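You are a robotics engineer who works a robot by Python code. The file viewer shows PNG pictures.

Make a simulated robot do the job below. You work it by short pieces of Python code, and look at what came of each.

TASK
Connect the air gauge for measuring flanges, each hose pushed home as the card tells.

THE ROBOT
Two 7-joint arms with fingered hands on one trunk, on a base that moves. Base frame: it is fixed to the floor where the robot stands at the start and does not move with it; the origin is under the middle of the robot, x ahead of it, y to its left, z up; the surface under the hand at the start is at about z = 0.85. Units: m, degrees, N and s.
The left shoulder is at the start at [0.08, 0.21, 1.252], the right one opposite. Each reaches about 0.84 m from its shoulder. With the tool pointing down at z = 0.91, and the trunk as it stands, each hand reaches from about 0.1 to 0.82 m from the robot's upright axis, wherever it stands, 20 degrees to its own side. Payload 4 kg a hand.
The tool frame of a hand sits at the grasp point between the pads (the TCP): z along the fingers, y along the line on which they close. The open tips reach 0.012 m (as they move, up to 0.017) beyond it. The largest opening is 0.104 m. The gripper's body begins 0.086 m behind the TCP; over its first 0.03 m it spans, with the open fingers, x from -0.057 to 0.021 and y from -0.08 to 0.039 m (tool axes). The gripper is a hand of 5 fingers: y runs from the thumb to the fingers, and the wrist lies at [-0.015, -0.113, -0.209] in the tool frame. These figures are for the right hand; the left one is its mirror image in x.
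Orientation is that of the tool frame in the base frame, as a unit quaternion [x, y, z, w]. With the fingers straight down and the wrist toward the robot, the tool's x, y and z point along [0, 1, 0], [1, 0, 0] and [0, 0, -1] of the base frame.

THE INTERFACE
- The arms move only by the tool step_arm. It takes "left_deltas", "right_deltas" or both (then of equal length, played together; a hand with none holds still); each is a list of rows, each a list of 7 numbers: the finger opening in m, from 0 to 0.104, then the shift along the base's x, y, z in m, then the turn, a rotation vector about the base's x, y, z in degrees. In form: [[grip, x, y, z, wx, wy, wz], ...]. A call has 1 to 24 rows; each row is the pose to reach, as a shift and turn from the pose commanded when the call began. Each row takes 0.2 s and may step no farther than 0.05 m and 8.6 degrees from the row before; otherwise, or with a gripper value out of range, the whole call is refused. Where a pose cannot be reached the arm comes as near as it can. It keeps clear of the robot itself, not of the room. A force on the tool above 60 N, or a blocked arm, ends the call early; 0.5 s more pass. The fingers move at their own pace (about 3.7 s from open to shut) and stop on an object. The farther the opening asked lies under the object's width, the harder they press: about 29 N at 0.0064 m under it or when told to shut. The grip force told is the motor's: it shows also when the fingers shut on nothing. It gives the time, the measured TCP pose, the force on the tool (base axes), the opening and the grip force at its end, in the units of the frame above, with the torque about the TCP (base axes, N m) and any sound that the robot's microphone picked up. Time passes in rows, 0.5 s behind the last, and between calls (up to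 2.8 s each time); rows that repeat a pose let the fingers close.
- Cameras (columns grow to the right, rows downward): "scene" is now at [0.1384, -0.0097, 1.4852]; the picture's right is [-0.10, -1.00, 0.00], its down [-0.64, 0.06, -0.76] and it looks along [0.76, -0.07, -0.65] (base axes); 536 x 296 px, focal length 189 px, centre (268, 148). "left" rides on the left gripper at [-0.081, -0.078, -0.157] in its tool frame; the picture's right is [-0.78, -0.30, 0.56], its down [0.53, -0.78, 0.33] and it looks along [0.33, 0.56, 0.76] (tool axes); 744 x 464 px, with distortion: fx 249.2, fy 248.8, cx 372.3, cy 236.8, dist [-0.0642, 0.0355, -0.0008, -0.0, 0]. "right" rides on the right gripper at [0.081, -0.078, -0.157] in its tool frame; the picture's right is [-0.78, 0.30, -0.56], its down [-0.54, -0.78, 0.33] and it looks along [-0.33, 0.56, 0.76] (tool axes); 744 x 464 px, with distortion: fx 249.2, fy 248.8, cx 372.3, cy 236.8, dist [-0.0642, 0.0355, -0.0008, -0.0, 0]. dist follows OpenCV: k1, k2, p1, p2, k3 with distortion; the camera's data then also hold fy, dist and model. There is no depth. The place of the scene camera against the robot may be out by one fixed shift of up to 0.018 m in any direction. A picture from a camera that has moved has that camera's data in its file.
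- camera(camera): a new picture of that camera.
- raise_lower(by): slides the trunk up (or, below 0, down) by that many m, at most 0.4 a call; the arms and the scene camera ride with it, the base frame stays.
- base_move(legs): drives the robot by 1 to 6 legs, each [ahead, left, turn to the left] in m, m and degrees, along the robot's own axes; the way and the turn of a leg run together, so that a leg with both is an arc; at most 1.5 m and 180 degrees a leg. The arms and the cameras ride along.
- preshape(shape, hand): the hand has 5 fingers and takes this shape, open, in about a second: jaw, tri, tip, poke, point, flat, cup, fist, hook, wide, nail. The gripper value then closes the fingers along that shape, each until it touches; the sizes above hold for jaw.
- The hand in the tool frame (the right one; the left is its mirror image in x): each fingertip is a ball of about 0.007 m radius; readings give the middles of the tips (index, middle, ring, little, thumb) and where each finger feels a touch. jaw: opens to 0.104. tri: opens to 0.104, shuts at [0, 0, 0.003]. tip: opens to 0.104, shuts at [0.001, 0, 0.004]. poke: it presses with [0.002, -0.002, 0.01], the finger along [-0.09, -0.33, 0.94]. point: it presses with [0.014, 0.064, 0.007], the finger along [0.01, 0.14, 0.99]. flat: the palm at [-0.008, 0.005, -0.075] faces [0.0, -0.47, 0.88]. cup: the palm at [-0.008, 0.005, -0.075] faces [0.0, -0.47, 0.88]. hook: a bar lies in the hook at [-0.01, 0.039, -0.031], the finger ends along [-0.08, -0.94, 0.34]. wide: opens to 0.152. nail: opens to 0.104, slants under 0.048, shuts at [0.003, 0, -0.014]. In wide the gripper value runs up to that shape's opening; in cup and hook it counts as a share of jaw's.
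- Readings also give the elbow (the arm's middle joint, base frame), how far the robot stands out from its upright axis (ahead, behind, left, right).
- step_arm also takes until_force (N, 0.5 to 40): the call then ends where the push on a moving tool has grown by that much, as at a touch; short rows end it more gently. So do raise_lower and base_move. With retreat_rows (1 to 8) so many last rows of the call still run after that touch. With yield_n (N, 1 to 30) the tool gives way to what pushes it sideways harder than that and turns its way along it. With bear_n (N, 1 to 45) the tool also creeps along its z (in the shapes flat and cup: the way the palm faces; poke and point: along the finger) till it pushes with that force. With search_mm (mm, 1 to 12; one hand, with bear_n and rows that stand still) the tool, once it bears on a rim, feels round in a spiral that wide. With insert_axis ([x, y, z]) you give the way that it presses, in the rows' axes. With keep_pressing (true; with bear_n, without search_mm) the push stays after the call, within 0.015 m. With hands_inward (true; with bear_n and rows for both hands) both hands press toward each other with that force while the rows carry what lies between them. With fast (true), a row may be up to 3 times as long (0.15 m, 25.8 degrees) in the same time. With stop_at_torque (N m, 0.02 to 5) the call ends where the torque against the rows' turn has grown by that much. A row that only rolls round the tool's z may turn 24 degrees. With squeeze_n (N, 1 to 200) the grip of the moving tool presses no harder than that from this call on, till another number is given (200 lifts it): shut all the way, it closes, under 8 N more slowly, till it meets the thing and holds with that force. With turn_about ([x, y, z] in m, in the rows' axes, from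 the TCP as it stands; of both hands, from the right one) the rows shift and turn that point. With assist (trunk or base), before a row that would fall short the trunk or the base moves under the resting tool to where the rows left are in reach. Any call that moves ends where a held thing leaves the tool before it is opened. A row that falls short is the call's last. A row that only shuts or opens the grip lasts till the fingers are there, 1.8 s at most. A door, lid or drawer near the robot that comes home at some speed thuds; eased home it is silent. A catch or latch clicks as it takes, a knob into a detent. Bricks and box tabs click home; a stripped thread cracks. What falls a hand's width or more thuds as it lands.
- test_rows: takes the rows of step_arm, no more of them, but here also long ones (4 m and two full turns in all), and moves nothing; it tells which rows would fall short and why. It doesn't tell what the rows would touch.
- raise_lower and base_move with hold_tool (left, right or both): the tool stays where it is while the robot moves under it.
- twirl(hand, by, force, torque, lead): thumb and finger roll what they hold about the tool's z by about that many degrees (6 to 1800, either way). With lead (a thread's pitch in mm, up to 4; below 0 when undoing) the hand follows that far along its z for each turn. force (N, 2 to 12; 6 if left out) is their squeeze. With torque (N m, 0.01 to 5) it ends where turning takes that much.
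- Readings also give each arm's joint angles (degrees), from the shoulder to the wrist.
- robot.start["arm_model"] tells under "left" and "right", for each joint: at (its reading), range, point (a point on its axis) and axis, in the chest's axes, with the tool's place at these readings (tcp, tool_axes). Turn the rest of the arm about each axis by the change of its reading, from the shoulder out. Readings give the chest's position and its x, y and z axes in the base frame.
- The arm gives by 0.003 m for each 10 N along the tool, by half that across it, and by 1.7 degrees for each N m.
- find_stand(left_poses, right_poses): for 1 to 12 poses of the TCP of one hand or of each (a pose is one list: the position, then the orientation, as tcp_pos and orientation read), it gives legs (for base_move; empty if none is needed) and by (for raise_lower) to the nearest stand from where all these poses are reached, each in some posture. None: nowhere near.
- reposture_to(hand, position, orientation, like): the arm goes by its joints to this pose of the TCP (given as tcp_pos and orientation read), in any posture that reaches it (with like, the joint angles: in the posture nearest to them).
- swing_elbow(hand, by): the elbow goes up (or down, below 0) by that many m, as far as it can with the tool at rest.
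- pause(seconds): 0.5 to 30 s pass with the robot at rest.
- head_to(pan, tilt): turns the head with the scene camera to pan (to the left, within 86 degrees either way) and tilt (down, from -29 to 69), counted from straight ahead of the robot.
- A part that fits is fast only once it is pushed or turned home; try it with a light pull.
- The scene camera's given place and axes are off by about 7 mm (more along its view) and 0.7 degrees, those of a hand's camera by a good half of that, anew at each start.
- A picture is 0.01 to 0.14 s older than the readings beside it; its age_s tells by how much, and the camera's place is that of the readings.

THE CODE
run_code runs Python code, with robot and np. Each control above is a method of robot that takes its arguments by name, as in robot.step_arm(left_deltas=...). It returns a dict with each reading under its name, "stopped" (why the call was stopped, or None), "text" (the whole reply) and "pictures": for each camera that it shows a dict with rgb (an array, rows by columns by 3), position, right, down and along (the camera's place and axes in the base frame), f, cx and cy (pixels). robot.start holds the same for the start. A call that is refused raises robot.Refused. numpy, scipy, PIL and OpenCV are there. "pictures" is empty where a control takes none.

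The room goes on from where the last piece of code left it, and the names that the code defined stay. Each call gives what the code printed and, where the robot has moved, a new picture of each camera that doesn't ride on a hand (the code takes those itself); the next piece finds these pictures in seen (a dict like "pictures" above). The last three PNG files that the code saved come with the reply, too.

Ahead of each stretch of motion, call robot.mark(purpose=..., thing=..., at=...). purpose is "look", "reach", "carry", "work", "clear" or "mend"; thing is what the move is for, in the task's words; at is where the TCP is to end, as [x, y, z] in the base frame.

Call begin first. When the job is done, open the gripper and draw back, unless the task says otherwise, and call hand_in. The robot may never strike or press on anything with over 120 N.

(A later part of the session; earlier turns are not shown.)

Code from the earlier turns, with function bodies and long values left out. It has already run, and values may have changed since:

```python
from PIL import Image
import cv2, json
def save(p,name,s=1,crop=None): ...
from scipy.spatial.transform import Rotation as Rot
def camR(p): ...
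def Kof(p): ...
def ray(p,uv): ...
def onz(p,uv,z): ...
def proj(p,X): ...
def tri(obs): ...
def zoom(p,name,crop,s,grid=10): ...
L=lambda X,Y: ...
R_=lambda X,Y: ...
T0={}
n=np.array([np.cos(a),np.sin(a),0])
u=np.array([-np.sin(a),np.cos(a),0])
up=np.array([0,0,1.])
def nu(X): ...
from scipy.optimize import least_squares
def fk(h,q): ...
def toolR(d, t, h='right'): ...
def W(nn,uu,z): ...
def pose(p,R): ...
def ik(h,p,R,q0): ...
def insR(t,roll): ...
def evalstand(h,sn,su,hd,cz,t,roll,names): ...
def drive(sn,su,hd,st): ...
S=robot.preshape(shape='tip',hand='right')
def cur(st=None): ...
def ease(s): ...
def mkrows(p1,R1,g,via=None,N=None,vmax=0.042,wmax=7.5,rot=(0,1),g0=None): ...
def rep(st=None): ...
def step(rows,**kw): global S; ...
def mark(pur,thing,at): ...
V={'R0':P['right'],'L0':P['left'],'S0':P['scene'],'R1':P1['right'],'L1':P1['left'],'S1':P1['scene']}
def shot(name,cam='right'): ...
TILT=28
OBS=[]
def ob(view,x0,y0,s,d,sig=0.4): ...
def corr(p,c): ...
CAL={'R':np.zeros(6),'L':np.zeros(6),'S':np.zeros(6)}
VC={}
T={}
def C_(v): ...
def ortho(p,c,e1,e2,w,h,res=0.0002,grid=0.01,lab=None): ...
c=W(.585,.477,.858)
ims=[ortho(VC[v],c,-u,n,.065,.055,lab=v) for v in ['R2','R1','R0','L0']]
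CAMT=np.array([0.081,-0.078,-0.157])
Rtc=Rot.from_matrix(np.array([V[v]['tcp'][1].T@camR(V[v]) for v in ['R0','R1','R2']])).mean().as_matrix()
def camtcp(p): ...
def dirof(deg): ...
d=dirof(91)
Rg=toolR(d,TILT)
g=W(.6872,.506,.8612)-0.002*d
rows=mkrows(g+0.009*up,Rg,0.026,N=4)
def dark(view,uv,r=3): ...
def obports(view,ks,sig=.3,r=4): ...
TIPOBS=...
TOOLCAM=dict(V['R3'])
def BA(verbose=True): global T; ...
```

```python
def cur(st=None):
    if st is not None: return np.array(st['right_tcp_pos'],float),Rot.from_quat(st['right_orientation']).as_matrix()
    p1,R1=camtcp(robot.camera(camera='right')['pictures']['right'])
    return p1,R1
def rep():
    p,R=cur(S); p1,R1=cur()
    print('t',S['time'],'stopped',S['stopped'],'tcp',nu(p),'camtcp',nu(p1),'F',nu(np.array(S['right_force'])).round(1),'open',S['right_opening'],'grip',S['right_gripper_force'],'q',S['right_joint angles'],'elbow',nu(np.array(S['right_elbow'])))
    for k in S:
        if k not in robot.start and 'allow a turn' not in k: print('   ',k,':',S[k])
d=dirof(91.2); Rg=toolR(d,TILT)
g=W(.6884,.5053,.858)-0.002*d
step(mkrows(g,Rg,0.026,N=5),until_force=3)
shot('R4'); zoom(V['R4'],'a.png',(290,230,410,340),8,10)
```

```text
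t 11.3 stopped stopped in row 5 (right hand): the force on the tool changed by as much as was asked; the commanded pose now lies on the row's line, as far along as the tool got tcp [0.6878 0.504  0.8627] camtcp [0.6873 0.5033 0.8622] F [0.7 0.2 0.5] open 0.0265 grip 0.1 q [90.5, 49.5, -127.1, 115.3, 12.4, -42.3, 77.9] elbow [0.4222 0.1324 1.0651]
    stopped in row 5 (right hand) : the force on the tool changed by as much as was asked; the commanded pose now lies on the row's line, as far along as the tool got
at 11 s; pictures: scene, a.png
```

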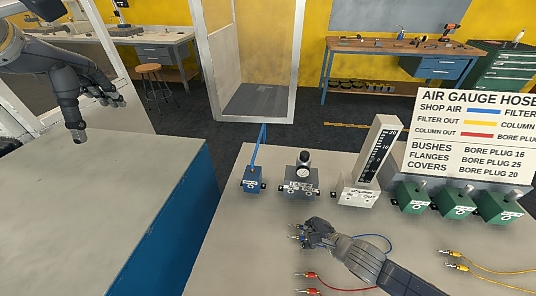

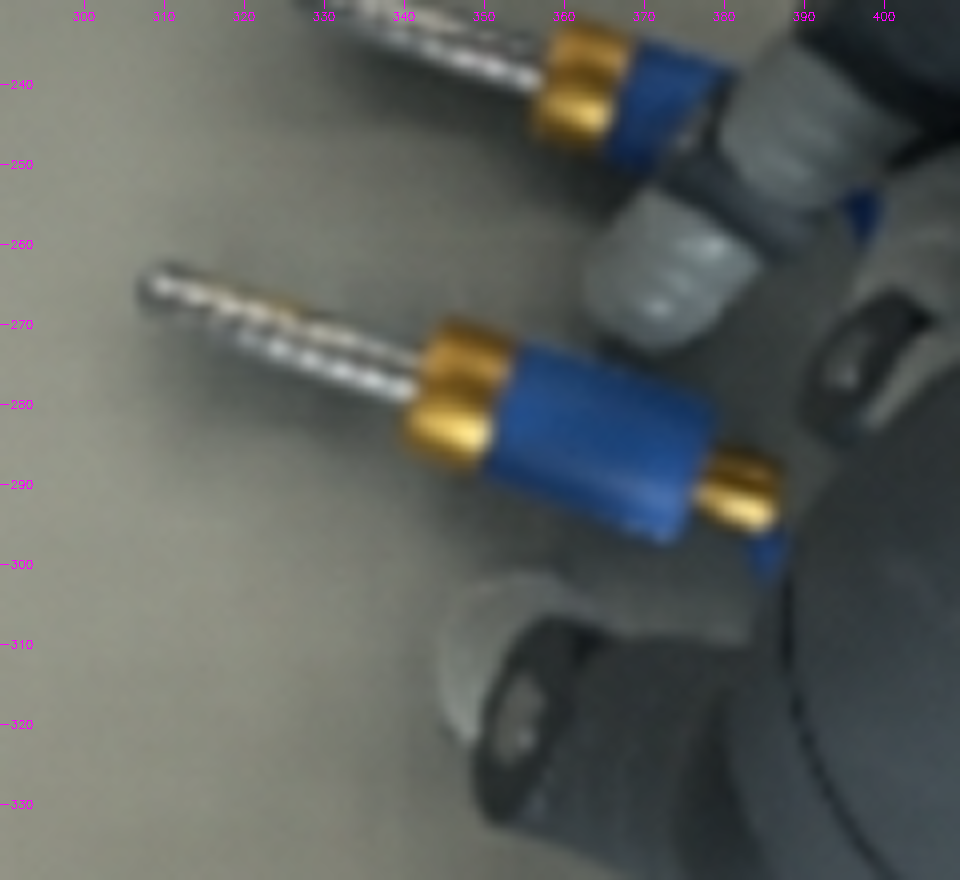

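```python
dn=0.0015*n
step([[0.0,*map(float,dn),0,0,0]]*4)
print(S['text'])
shot('R5'); zoom(V['R5'],'a.png',(290,230,410,340),10,10)
```

```text
t 12.6 stopped None tcp [0.6896 0.5036 0.8621] camtcp [0.6885 0.5038 0.8617] F [-0.3  0.8  1.5] open 0.0072 grip 12.6 q [90.4, 49.4, -126.9, 115.1, 12.5, -42.3, 77.8] elbow [0.4244 0.13   1.0654]
    left_mean force : [-0.22, 0.11, 0.15]
    right_mean force : [-0.24, -0.25, 1.51]
    right_touch : [[0.0007, 0.0036, 0.0038], None, None, None, [0.0005, -0.0084, 0.0039]]
time: 12.6
left_tcp_pos: [0.9087, 0.646, 1.3069]
left_orientation: [0.739, 0.673, 0.0, -0.001]
left_force: [0.6, 0.1, -0.2]
left_mean force: [-0.22, 0.11, 0.15]
left_torque: [0.04, 0.01, 0.01]
left_opening: 0.1038
left_gripper_force: 0.0
left_shape: jaw
left_fingertips: [[-0.0059, 0.0581, 0.0035], [0.0111, 0.059, 0.0036], [0.0282, 0.0598, -0.0001], [0.0427, 0.0569, -0.019], [0.0001, -0.0585, 0.002]]
left_joint angles: [50.0, 99.7, -36.3, 93.3, 75.8, -115.3, 35.7]
left_elbow: [0.7265, 0.8544, 1.2871]
right_tcp_pos: [0.8186, 0.2431, 0.8621]
right_orientation: [0.787, 0.569, 0.196, -0.14]
right_force: [0.0, 0.8, 1.5]
right_mean force: [-0.24, -0.25, 1.51]
right_torque: [0.0, 0.0, -0.01]
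right_opening: 0.0072
right_gripper_force: 12.6
right_shape: tip
right_fingertips: [[0.0019, 0.008, 0.0039], [-0.0081, -0.0042, -0.0496], [-0.0249, -0.0073, -0.0578], [-0.0361, -0.007, -0.0648], [-0.0004, -0.014, 0.0022]]
right_touch: [[0.0007, 0.0036, 0.0038], -, -, -, [0.0005, -0.0084, 0.0039]]
right_joint angles: [90.4, 49.4, -126.9, 115.1, 12.5, -42.3, 77.8]
right_elbow: [0.4434, -0.0199, 1.0654]
right joints allow a turn about the tool's z of: [120.0, -330.0]
trunk travel left (down, up): [-0.627, 0.213]
robot x, y, heading: [0.4234, 0.4355, -5.5]
stands out: [0.541, 0.27, 0.522, 0.522]
chest position: [0.4253, 0.432, 1.2524]
chest axes: [[0.9956, -0.0937, -0.002], [0.0937, 0.9956, -0.0002], [0.002, 0.0, 1.0]]
head pan, tilt: [-5.6, 40.2]
at 13 s; pictures: scene, a.png
```

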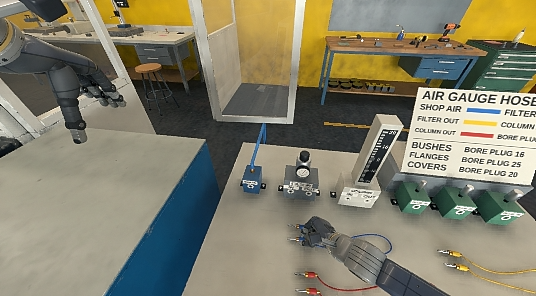

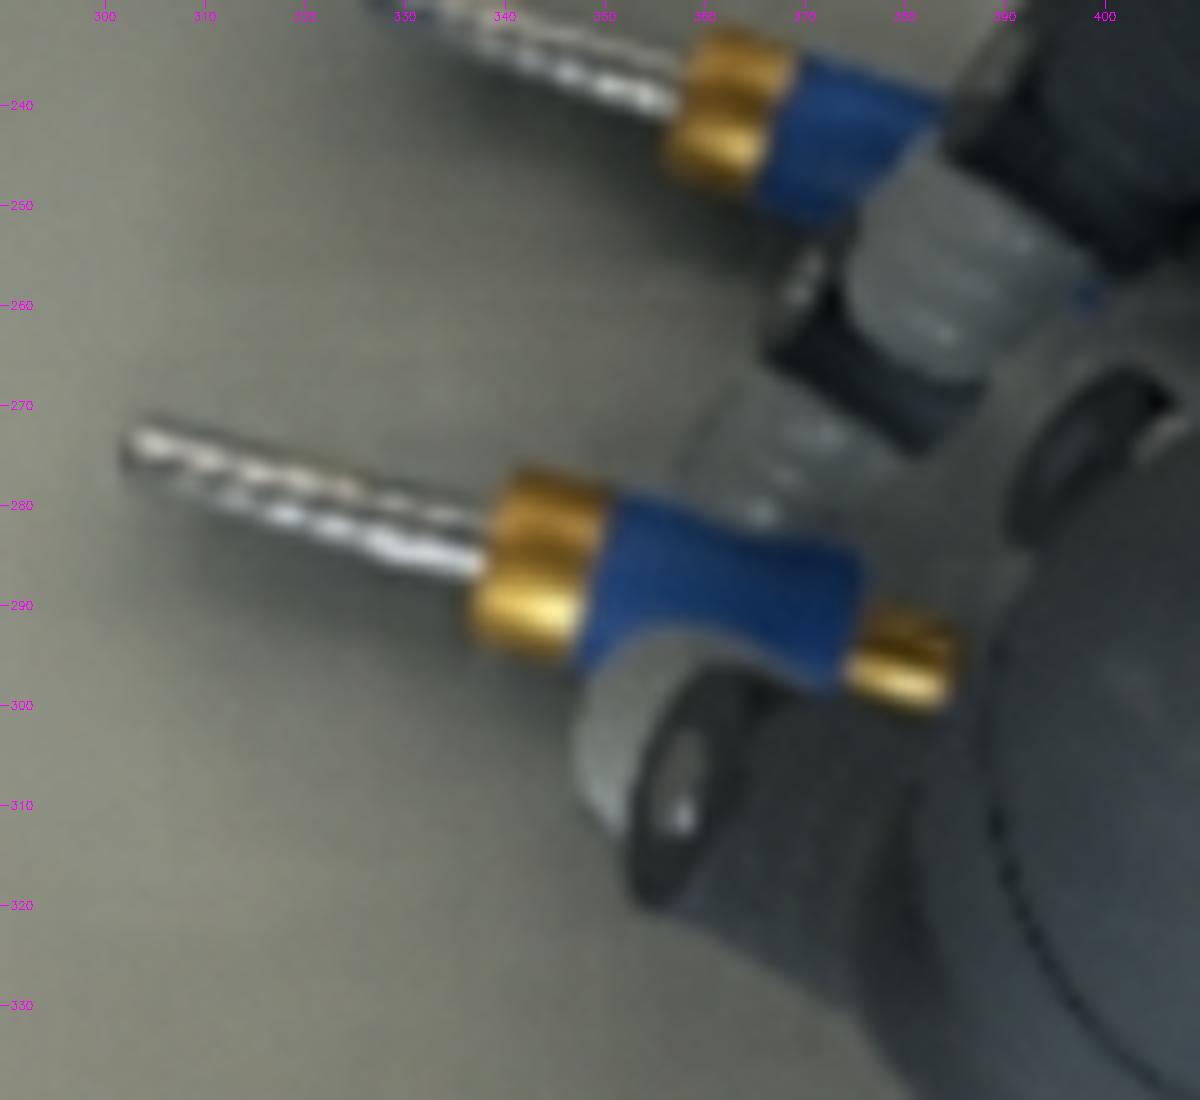

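```python
def zp(X,Y,x0=290,y0=230,s=10): return np.array([x0+X/s-.5,y0+Y/s-.5])
ZA=0.859
for v,tp,tl in [('R3',zp(175,395),zp(952,648)),('R4',zp(139,284,s=8),zp(782,502,s=8)),('R5',zp(123,443),zp(957,672))]:
    A=onz(C_(v),tp,ZA);B=onz(C_(v),tl,ZA); p,R=camtcp(V[v]); print(v,nu(A),nu(B),np.linalg.norm(A-B).round(4),'tool',(R.T@(A-p)).round(4),(R.T@(B-p)).round(4))
tipT=R.T@(A-p); axT=R.T@(A-B)/np.linalg.norm(A-B); print(tipT,axT)
def align(axT,roll):
    R0=insR(TILT,roll); w=R0@axT; c=np.cross(w,n)
    return Rot.from_rotvec(c/np.linalg.norm(c)*np.arcsin(np.linalg.norm(c))).as_matrix()@R0
def sim(rows):
    # own estimate of the joints along rows
    c=np.array(S['chest position']); Rb=np.array(S['chest axes']).T; p0,R0=cur(); q=np.array(S['right_joint angles'])
    r=rows[-1]; q,e1,e2=ik('right',Rb.T@(p0+r[1:4]-c),Rb.T@Rot.from_rotvec(r[4:],degrees=True).as_matrix()@R0,np.array([10,60,0,80,20,-60,40.])); print(q.round(0),round(e1,1),round(e2,1))
for roll in (15,25,35):
    Ri=align(axT,roll); pp=T['shop']-0.015*n-Ri@tipT
    rows=mkrows(pp,Ri,0.0,via=[W(.68,.51,.915),W(.66,.71,.91)],rot=(0.1,1),wmax=8)
    r2=rows+[[0.0,*(np.array(rows[-1][1:4])+0.048*n),*rows[-1][4:]]]
    print(roll,len(rows),nu(pp),robot.test_rows(right_deltas=r2)['text']); sim(r2)
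```

```text
R3 [0.6864 0.5537 0.859 ] [0.6886 0.4877 0.859 ] 0.0661 tool [0.0393 0.0002 0.0334] [-0.0188  0.0016  0.002 ]
R4 [0.6863 0.5529 0.859 ] [0.6885 0.4866 0.859 ] 0.0663 tool [0.0424 0.0001 0.0259] [-0.0163  0.0008 -0.005 ]
R5 [0.6791 0.5534 0.859 ] [0.6855 0.4876 0.859 ] 0.0661 tool [ 0.0428 -0.0083  0.0257] [-0.0155 -0.0034 -0.0052]
[ 0.04275806 -0.00827637  0.02566871] [ 0.88098199 -0.07421658  0.46729288]
15 17 [0.7757 0.705  0.8968] every row is in reach
right fingertips at the last pose, as now bent (base frame): [[1.014, 0.379, 0.892], [0.984, 0.393, 0.938], [0.968, 0.404, 0.938], [0.956, 0.41, 0.94], [1.02, 0.4, 0.898]]
[-54.  66.  68.  38. -91. -82. 145.] 0.0 0.0
25 17 [0.7757 0.7049 0.8959] every row is in reach
right fingertips at the last pose, as now bent (base frame): [[1.014, 0.38, 0.89], [0.981, 0.387, 0.935], [0.965, 0.397, 0.936], [0.954, 0.403, 0.938], [1.02, 0.399, 0.899]]
[-59.  65.  75.  50. -85. -75. 137.] 0.0 0.0
35 18 [0.7757 0.7049 0.895 ] every row is in reach
right fingertips at the last pose, as now bent (base frame): [[1.014, 0.381, 0.888], [0.979, 0.381, 0.932], [0.963, 0.391, 0.934], [0.951, 0.396, 0.936], [1.02, 0.399, 0.901]]
[-62.  65.  81.  60. -76. -69. 130.] 0.0 0.0
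at 13 s; pictures: scene
```

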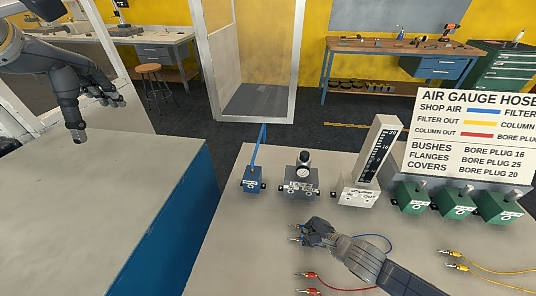

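```python
ROLL=20
Ri=align(axT,ROLL); pp=T['shop']-0.015*n-Ri@tipT
mark('carry','blue hose',pp)
step(mkrows(pp,Ri,0.0,via=[W(.68,.51,.915),W(.66,.71,.91)],rot=(0.1,1),wmax=8))
print(S['right_fingertips'])
shot('R6'); shot('L6','left'); shot('S6','scene')
save(V['R6'],'r.png',2); zoom(V['R6'],'a.png',(250,220,410,340),8,10)
def around(v,X,w=30,h=22,s=12):
    x,y=proj(C_(v),X)[0].round().astype(int); zoom(V[v],'tmp.png',(x-w,y-h,x+w,y+h),s,10); print(v,'crop',x-w,y-h,s); return np.array(Image.open('tmp.png'))
Image.fromarray(np.hstack([around('L6',T['shop']-.025*n),around('S6',T['shop']-.025*n)])).save('b.png')
import os; os.remove('tmp.png')
```

```text
t 16.0 stopped stopped in row 12 (right hand): the held thing left the tool; the commanded pose is now the measured one tcp [0.7044 0.6661 0.9034] camtcp [0.7032 0.6652 0.9038] F [ 0.4  0.1 -0.4] open 0.0 grip 15.3 q [-2.7, 31.2, -58.6, 92.5, -10.6, -108.8, 142.7] elbow [0.5271 0.3891 0.9908]
    stopped in row 12 (right hand) : the held thing left the tool; the commanded pose is now the measured one
[[0.002, 0.0042, 0.0043], [-0.008, -0.0039, -0.0467], [-0.0253, -0.0071, -0.0565], [-0.035, -0.0084, -0.0621], [0.0, -0.0059, 0.0033]]
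L6 crop 527 188 12
S6 crop 219 169 12
at 16 s; pictures: scene, r.png, a.png, b.png
```

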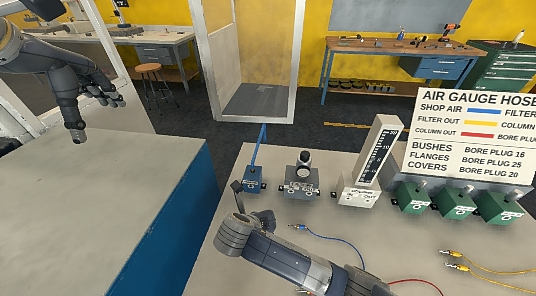

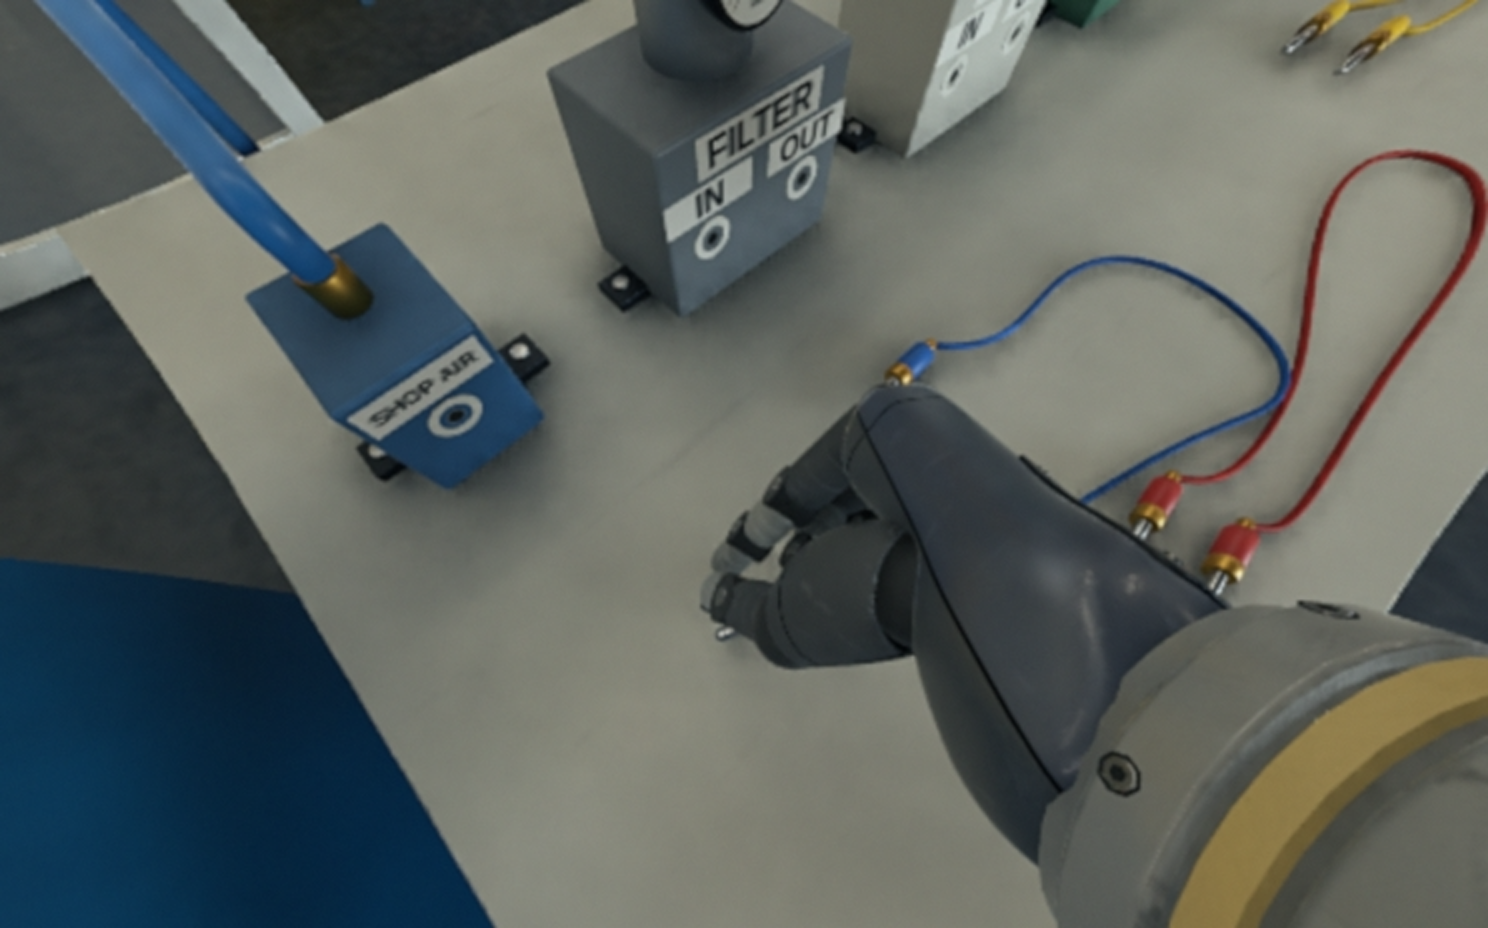

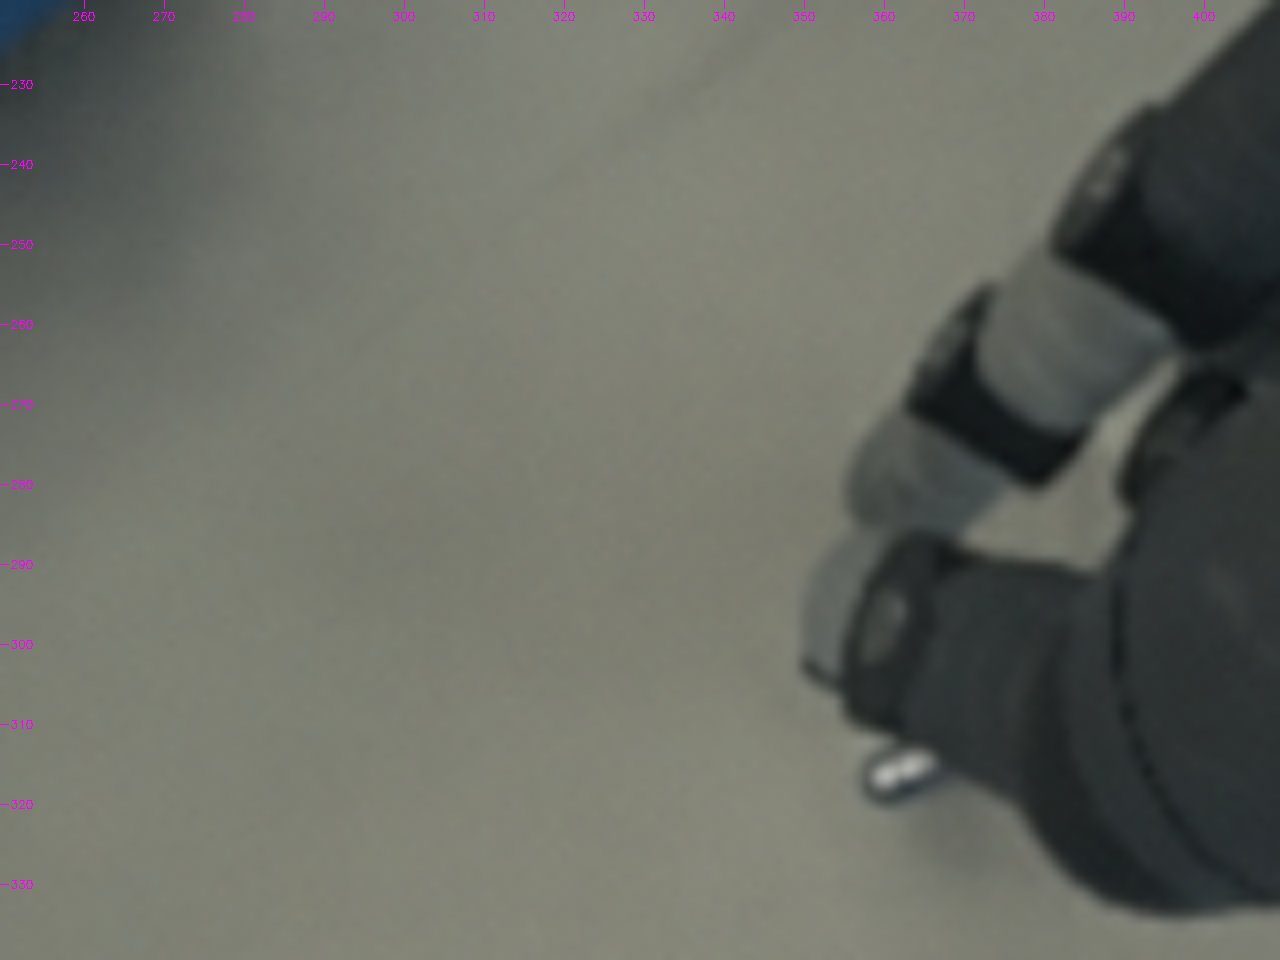

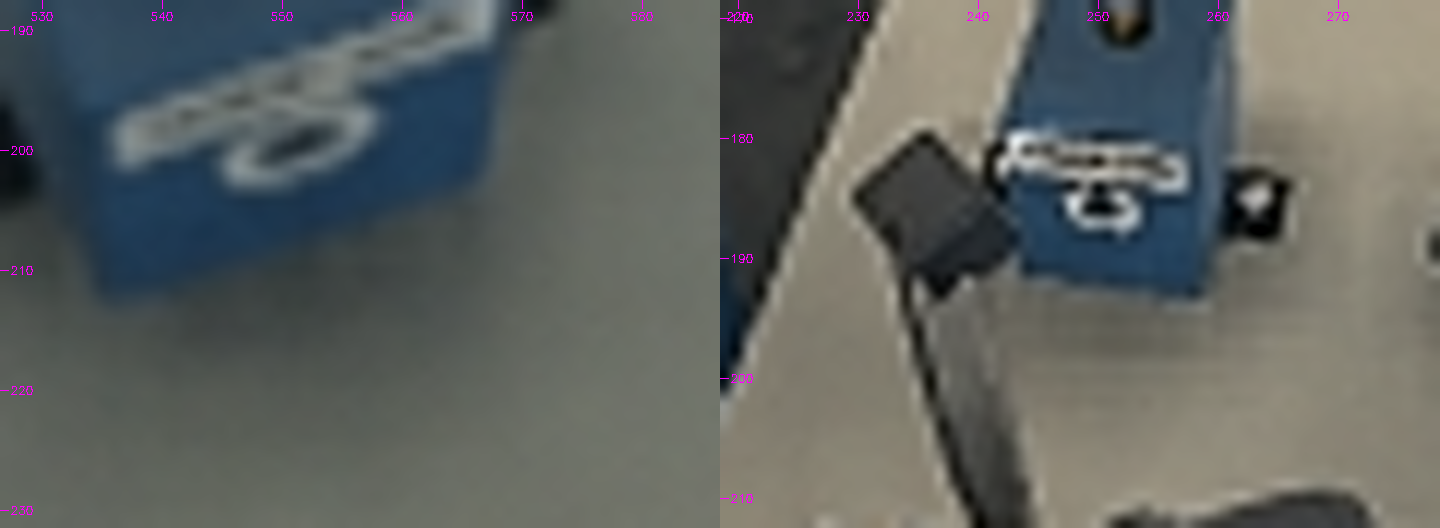

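```python
print(S['text'])
save(V['L6'],'l.png',2); zoom(V['L6'],'a.png',(540,170,744,400),5,20)
print(nu(onz(C_('R6'),(357.8,317.5),ZA)))
Image.fromarray(ortho(C_('R6'),W(.68,.55,ZA),-u,n,.25,.18,res=.0004,grid=.02)).save('b.png')
```

```text
time: 16.0
left_tcp_pos: [0.908, 0.6467, 1.3078]
left_orientation: [0.739, 0.673, 0.0, -0.001]
left_force: [-0.7, 0.0, 0.5]
left_torque: [0.03, -0.03, 0.0]
left_opening: 0.1038
left_gripper_force: 0.0
left_shape: jaw
left_fingertips: [[-0.0059, 0.0581, 0.0035], [0.0111, 0.059, 0.0036], [0.0282, 0.0598, -0.0001], [0.0427, 0.0569, -0.019], [0.0001, -0.0585, 0.002]]
left_joint angles: [50.0, 99.8, -36.2, 93.4, 75.9, -115.4, 35.8]
left_elbow: [0.7265, 0.8544, 1.2871]
right_tcp_pos: [0.887, 0.3912, 0.9034]
right_orientation: [0.957, 0.047, 0.254, -0.134]
right_force: [0.4, 0.0, -0.4]
right_torque: [0.0, -0.01, -0.01]
right_opening: 0.0
right_gripper_force: 15.3
right_shape: tip
right_fingertips: [[0.002, 0.0042, 0.0043], [-0.008, -0.0039, -0.0467], [-0.0253, -0.0071, -0.0565], [-0.035, -0.0084, -0.0621], [0.0, -0.0059, 0.0033]]
right_joint angles: [-2.7, 31.2, -58.6, 92.5, -10.6, -108.8, 142.7]
right_elbow: [0.6271, 0.1897, 0.9908]
right joints allow a turn about the tool's z of: [20.0, -360.0]
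trunk travel left (down, up): [-0.627, 0.213]
robot x, y, heading: [0.4234, 0.4355, -5.5]
stands out: [0.54, 0.27, 0.523, 0.283]
chest position: [0.4265, 0.4332, 1.2509]
chest axes: [[0.9956, -0.0937, -0.0021], [0.0937, 0.9956, -0.0006], [0.0022, 0.0004, 1.0]]
head pan, tilt: [-5.6, 40.2]
stopped in row 12 (right hand): the held thing left the tool; the commanded pose is now the measured one
[0.6932 0.6863 0.859 ]
at 16 s; pictures: l.png, a.png, b.png
```

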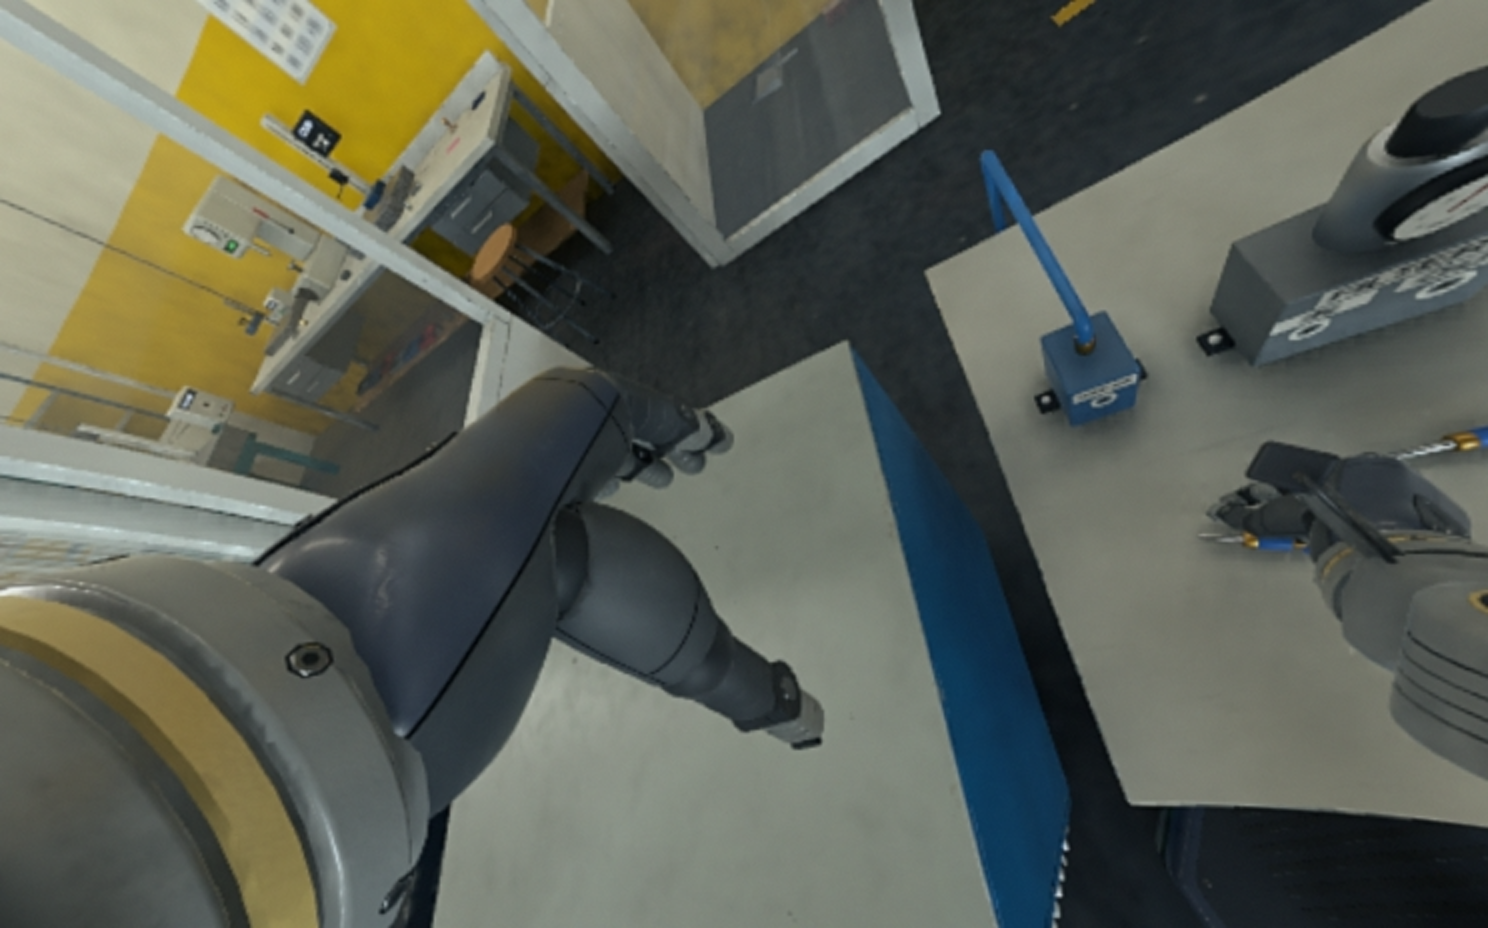

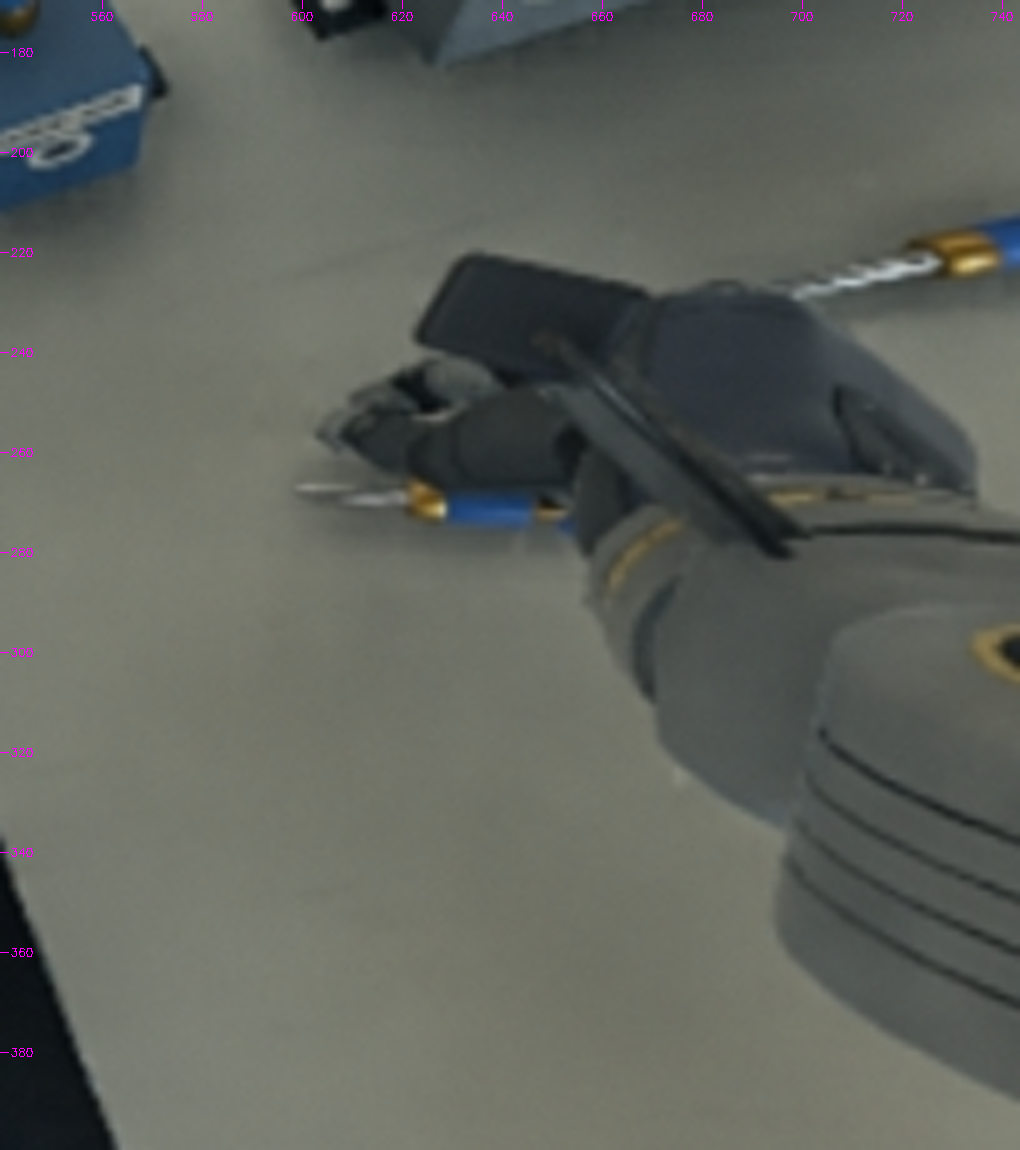

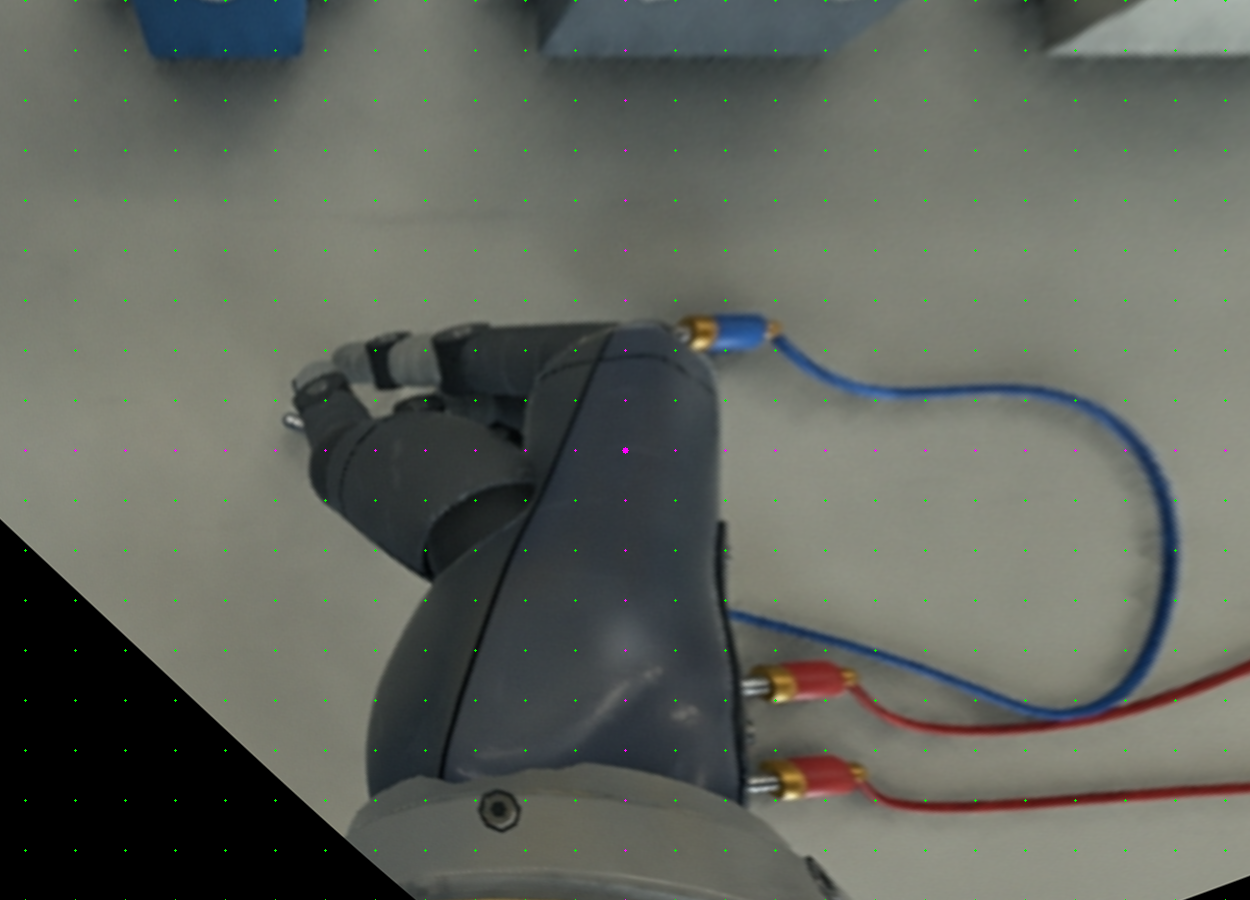

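```python
obports('R6',['shop','fin','fout','cin','cout'],r=3.5); obports('R5',['shop','fin','fout','cin','cout'],r=5)
ob('R6',0,0,2,{'boltS':(519,351),'boltFL':(620,283),'boltCL':(853,130)},.6)
BA(['shop','fin','fout','cin','cout','b2','b2t'])
A=onz(C_('L6'),zp(292,488,540,170,5),ZA); B=onz(C_('L6'),zp(487,508,540,170,5),ZA); print(nu(A),nu(B),np.degrees(np.arctan2((A-B)@u,(A-B)@n)))
for k in ['shop','fin','fout','cin','cout','pA','pB','b1','r1','r2','y1','y2']: T0[k]=T[k]
T0['pC']=W(.8414,-.166,.8955); T0['b2']=B
print(nu(np.array(S['chest position'])))
for roll in (0,15,30):
    evalstand('right',.256,.551,14.2,1.25,0,roll,['b2','b1','shop','fin','fout','cin','cout'])
```

```text
R6 shop [227.6 207.5] [-0.3 -0.1]
R6 fin [355.8 118.6] [ 0.2 -0.2]
R6 fout [400.5  88.7] [-0.4 -0.2]
R6 cin [476.6  37.6] [-0.7  0.4]
R6 cout [507.4  16.2] [-1.6  0.8]
R5 shop [238.1  80.6] [ 0.1 -0.7]
R5 fin [373.8 121.8] [ 0.2 -0.2]
R5 fout [438. 142.] [ 0.2 -0.2]
R5 cin [577.9 187.9] [-0.4 -0.1]
R5 cout [651.6 210.5] [-1.   0.1]
R [ 3.7 -0.9  1.3] [ 0.1  -0.33 -0.03] +- [0.5 0.6 1.6] [0.1  0.11 0.1 ]
L [ 0.8  0.1 -2. ] [-0.39  0.44  0.03] +- [2.1 2.2 1.9] [0.17 0.16 0.15]
rms 0.62
b2 [0.6873 0.5054 0.8615] [0.9 0.6 2.1] {'L0': [-0.0, -0.4], 'R0': [0.2, 0.3], 'R1': [-0.4, 0.3], 'R3': [-0.2, -0.3]}
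b2t [0.6864 0.5532 0.8594] [0.8 0.6 2. ] {'L0': [-1.0, 0.7], 'R0': [-0.3, -0.7], 'R2': [0.0, 0.3], 'R1': [0.5, -0.8], 'L1': [0.4, 0.4], 'R3': [-0.0, 0.4]}
cin [0.8427 0.3447 0.895 ] [0.9 0.7 1.9] {'L0': [0.1, 0.3], 'R0': [-0.1, 0.2], 'R1': [-0.1, -0.0], 'R2': [-0.1, -0.1], 'R3': [0.1, -0.0], 'R6': [-0.0, 0.0], 'R5': [0.0, 0.0]}
cout [0.8427 0.2769 0.895 ] [0.9 0.9 2. ] {'L0': [0.0, -0.1], 'R0': [0.2, 0.3], 'R2': [-0.2, -0.1], 'R3': [-0.1, 0.0], 'R6': [0.2, -0.1], 'R5': [0.1, -0.0]}
fin [0.8416 0.5545 0.8954] [0.7 0.5 1.7] {'L0': [0.2, 0.4], 'R0': [-0.2, 0.3], 'R1': [0.2, 0.2], 'L1': [0.3, 0.5], 'R2': [-0.0, -0.0], 'R3': [0.1, -0.0], 'R6': [-0.1, -0.0], 'R5': [-0.0, -0.1]}
fout [0.8415 0.4868 0.8956] [0.8 0.6 1.7] {'L0': [0.2, 0.0], 'R0': [-0.2, 0.1], 'R1': [0.5, 0.4], 'L1': [-0.5, -0.2], 'R2': [0.0, 0.1], 'R3': [0.1, -0.2], 'R6': [0.0, 0.2], 'R5': [-0.1, -0.1]}
shop [0.8409 0.71   0.8957] [0.8 0.5 1.6] {'L0': [0.2, 0.2], 'R0': [-0.7, -0.2], 'R1': [0.4, -0.5], 'L1': [0.6, 0.0], 'R2': [-0.1, 0.0], 'R3': [0.0, -0.0], 'R6': [-0.0, -0.2], 'R5': [-0.0, 0.2]}
[0.6935 0.6872 0.859 ] [0.6732 0.6418 0.859 ] 65.93112001464438
[0.2565 0.5512 1.2509]
0.256 0.551 14.2 1.25 0 0
  b2 [-50.  11.  10.  98. -31. -86.  50.] 0.0 0.0 elbow [0.3966 0.4024 0.9521]
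  b1 [-26.   1.  11. 109. -17. -77.  27.] 0.0 0.0 elbow [0.3697 0.3604 0.9498]
  shop [ -34.   76.   43.    2.  -68. -101.  136.] 25.3 3.8 elbow [0.5647 0.5887 1.1647]
  fin [-43.  65.  70.  44. -94. -96. 106.] 0.1 0.0 elbow [0.5136 0.6017 1.1183]
  fout [-42.  58.  66.  58. -88. -94.  94.] 0.0 0.0 elbow [0.5067 0.5852 1.0867]
  cin [-36.  58.  78.  73. -91. -79.  74.] 0.0 0.0 elbow [0.5295 0.5714 1.0879]
  cout [-27.  53.  72.  75. -83. -79.  66.] 0.1 0.0 elbow [0.5469 0.5347 1.064 ]
0.256 0.551 14.2 1.25 0 15
  b2 [-50.  11.  10.  98. -31. -86.  50.] 0.0 0.0 elbow [0.3966 0.4024 0.9521]
  b1 [-26.   1.  11. 109. -17. -77.  27.] 0.0 0.0 elbow [0.3697 0.3604 0.9498]
  shop [-33.  76.  63.   9. -78. -94. 130.] 0.3 0.0 elbow [0.5641 0.5907 1.1687]
  fin [-44.  64.  73.  58. -81. -92.  94.] 0.1 0.0 elbow [0.5061 0.6042 1.1156]
  fout [-43.  63.  76.  68. -82. -88.  83.] 0.0 0.0 elbow [0.5115 0.5982 1.1102]
  cin [-31.  64.  84.  77. -82. -79.  61.] 0.1 0.0 elbow [0.559  0.5691 1.1171]
  cout [-18.  54.  69.  77. -68. -86.  55.] 0.1 0.0 elbow [0.5722 0.5099 1.0672]
0.256 0.551 14.2 1.25 0 30
  b2 [-50.  11.  10.  98. -31. -86.  50.] 0.0 0.0 elbow [0.3966 0.4024 0.9521]
  b1 [-26.   1.  11. 109. -17. -77.  27.] 0.0 0.0 elbow [0.3697 0.3604 0.9498]
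  shop [-43.  71.  74.  38. -72. -88. 111.] 0.1 0.0 elbow [0.5193 0.6138 1.1501]
  fin [-41.  58.  66.  67. -58. -96.  86.] 0.1 0.0 elbow [0.5116 0.5811 1.0851]
  fout [-39.  63.  79.  74. -68. -90.  72.] 0.1 0.0 elbow [0.5271 0.5897 1.1117]
  cin [-23.  69.  89.  78. -75. -82.  49.] 0.0 0.0 elbow [0.5946 0.5503 1.1448]
  cout [-12.  69.  88.  75. -74. -82.  42.] 0.0 0.0 elbow [0.6236 0.5082 1.1418]
at 16 s; pictures: none, as the robot has not moved
```

```python
d=dirof(66); Rg=toolR(d,0); g=B.copy(); g[2]=0.885; g=g-0.004*d
mark('mend','blue hose',B)
S=robot.preshape(shape='nail',hand='right'); rep(); print(S['right_fingertips'])
step(mkrows(g,Rg,0.026,N=13)); print(S['right_fingertips'])
shot('R7'); shot('L7','left'); shot('S7','scene')
save(V['R7'],'r.png',2); zoom(V['R7'],'a.png',(300,220,440,350),9,10); zoom(V['L7'],'b.png',(560,200,720,330),7,20)
```

```text
t 16.9 stopped None tcp [0.7045 0.6667 0.903 ] camtcp [0.704  0.6679 0.9034] F [0.3 1.5 0.2] open 0.0927 grip 0.1 q [-2.6, 31.1, -58.6, 92.6, -10.6, -108.7, 142.6] elbow [0.5254 0.3904 0.9899]
[[-0.0002, 0.0574, 0.003], [-0.008, -0.0039, -0.0467], [-0.0253, -0.0071, -0.0565], [-0.035, -0.0084, -0.0621], [0.0001, -0.0581, 0.0013]]
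t 20.1 stopped None tcp [0.6719 0.637  0.8841] camtcp [0.6716 0.6376 0.885 ] F [-0.1 -0.  -0.2] open 0.0253 grip 0.0 q [2.9, 37.7, -71.1, 92.5, -1.3, -113.8, 98.9] elbow [0.5615 0.3796 1.0091]
[[0.0022, 0.0194, -0.0131], [-0.0087, -0.004, -0.0474], [-0.0258, -0.0072, -0.055], [-0.0361, -0.0085, -0.0611], [0.0022, -0.0212, -0.015]]
at 20 s; pictures: scene, r.png, a.png, b.png
```

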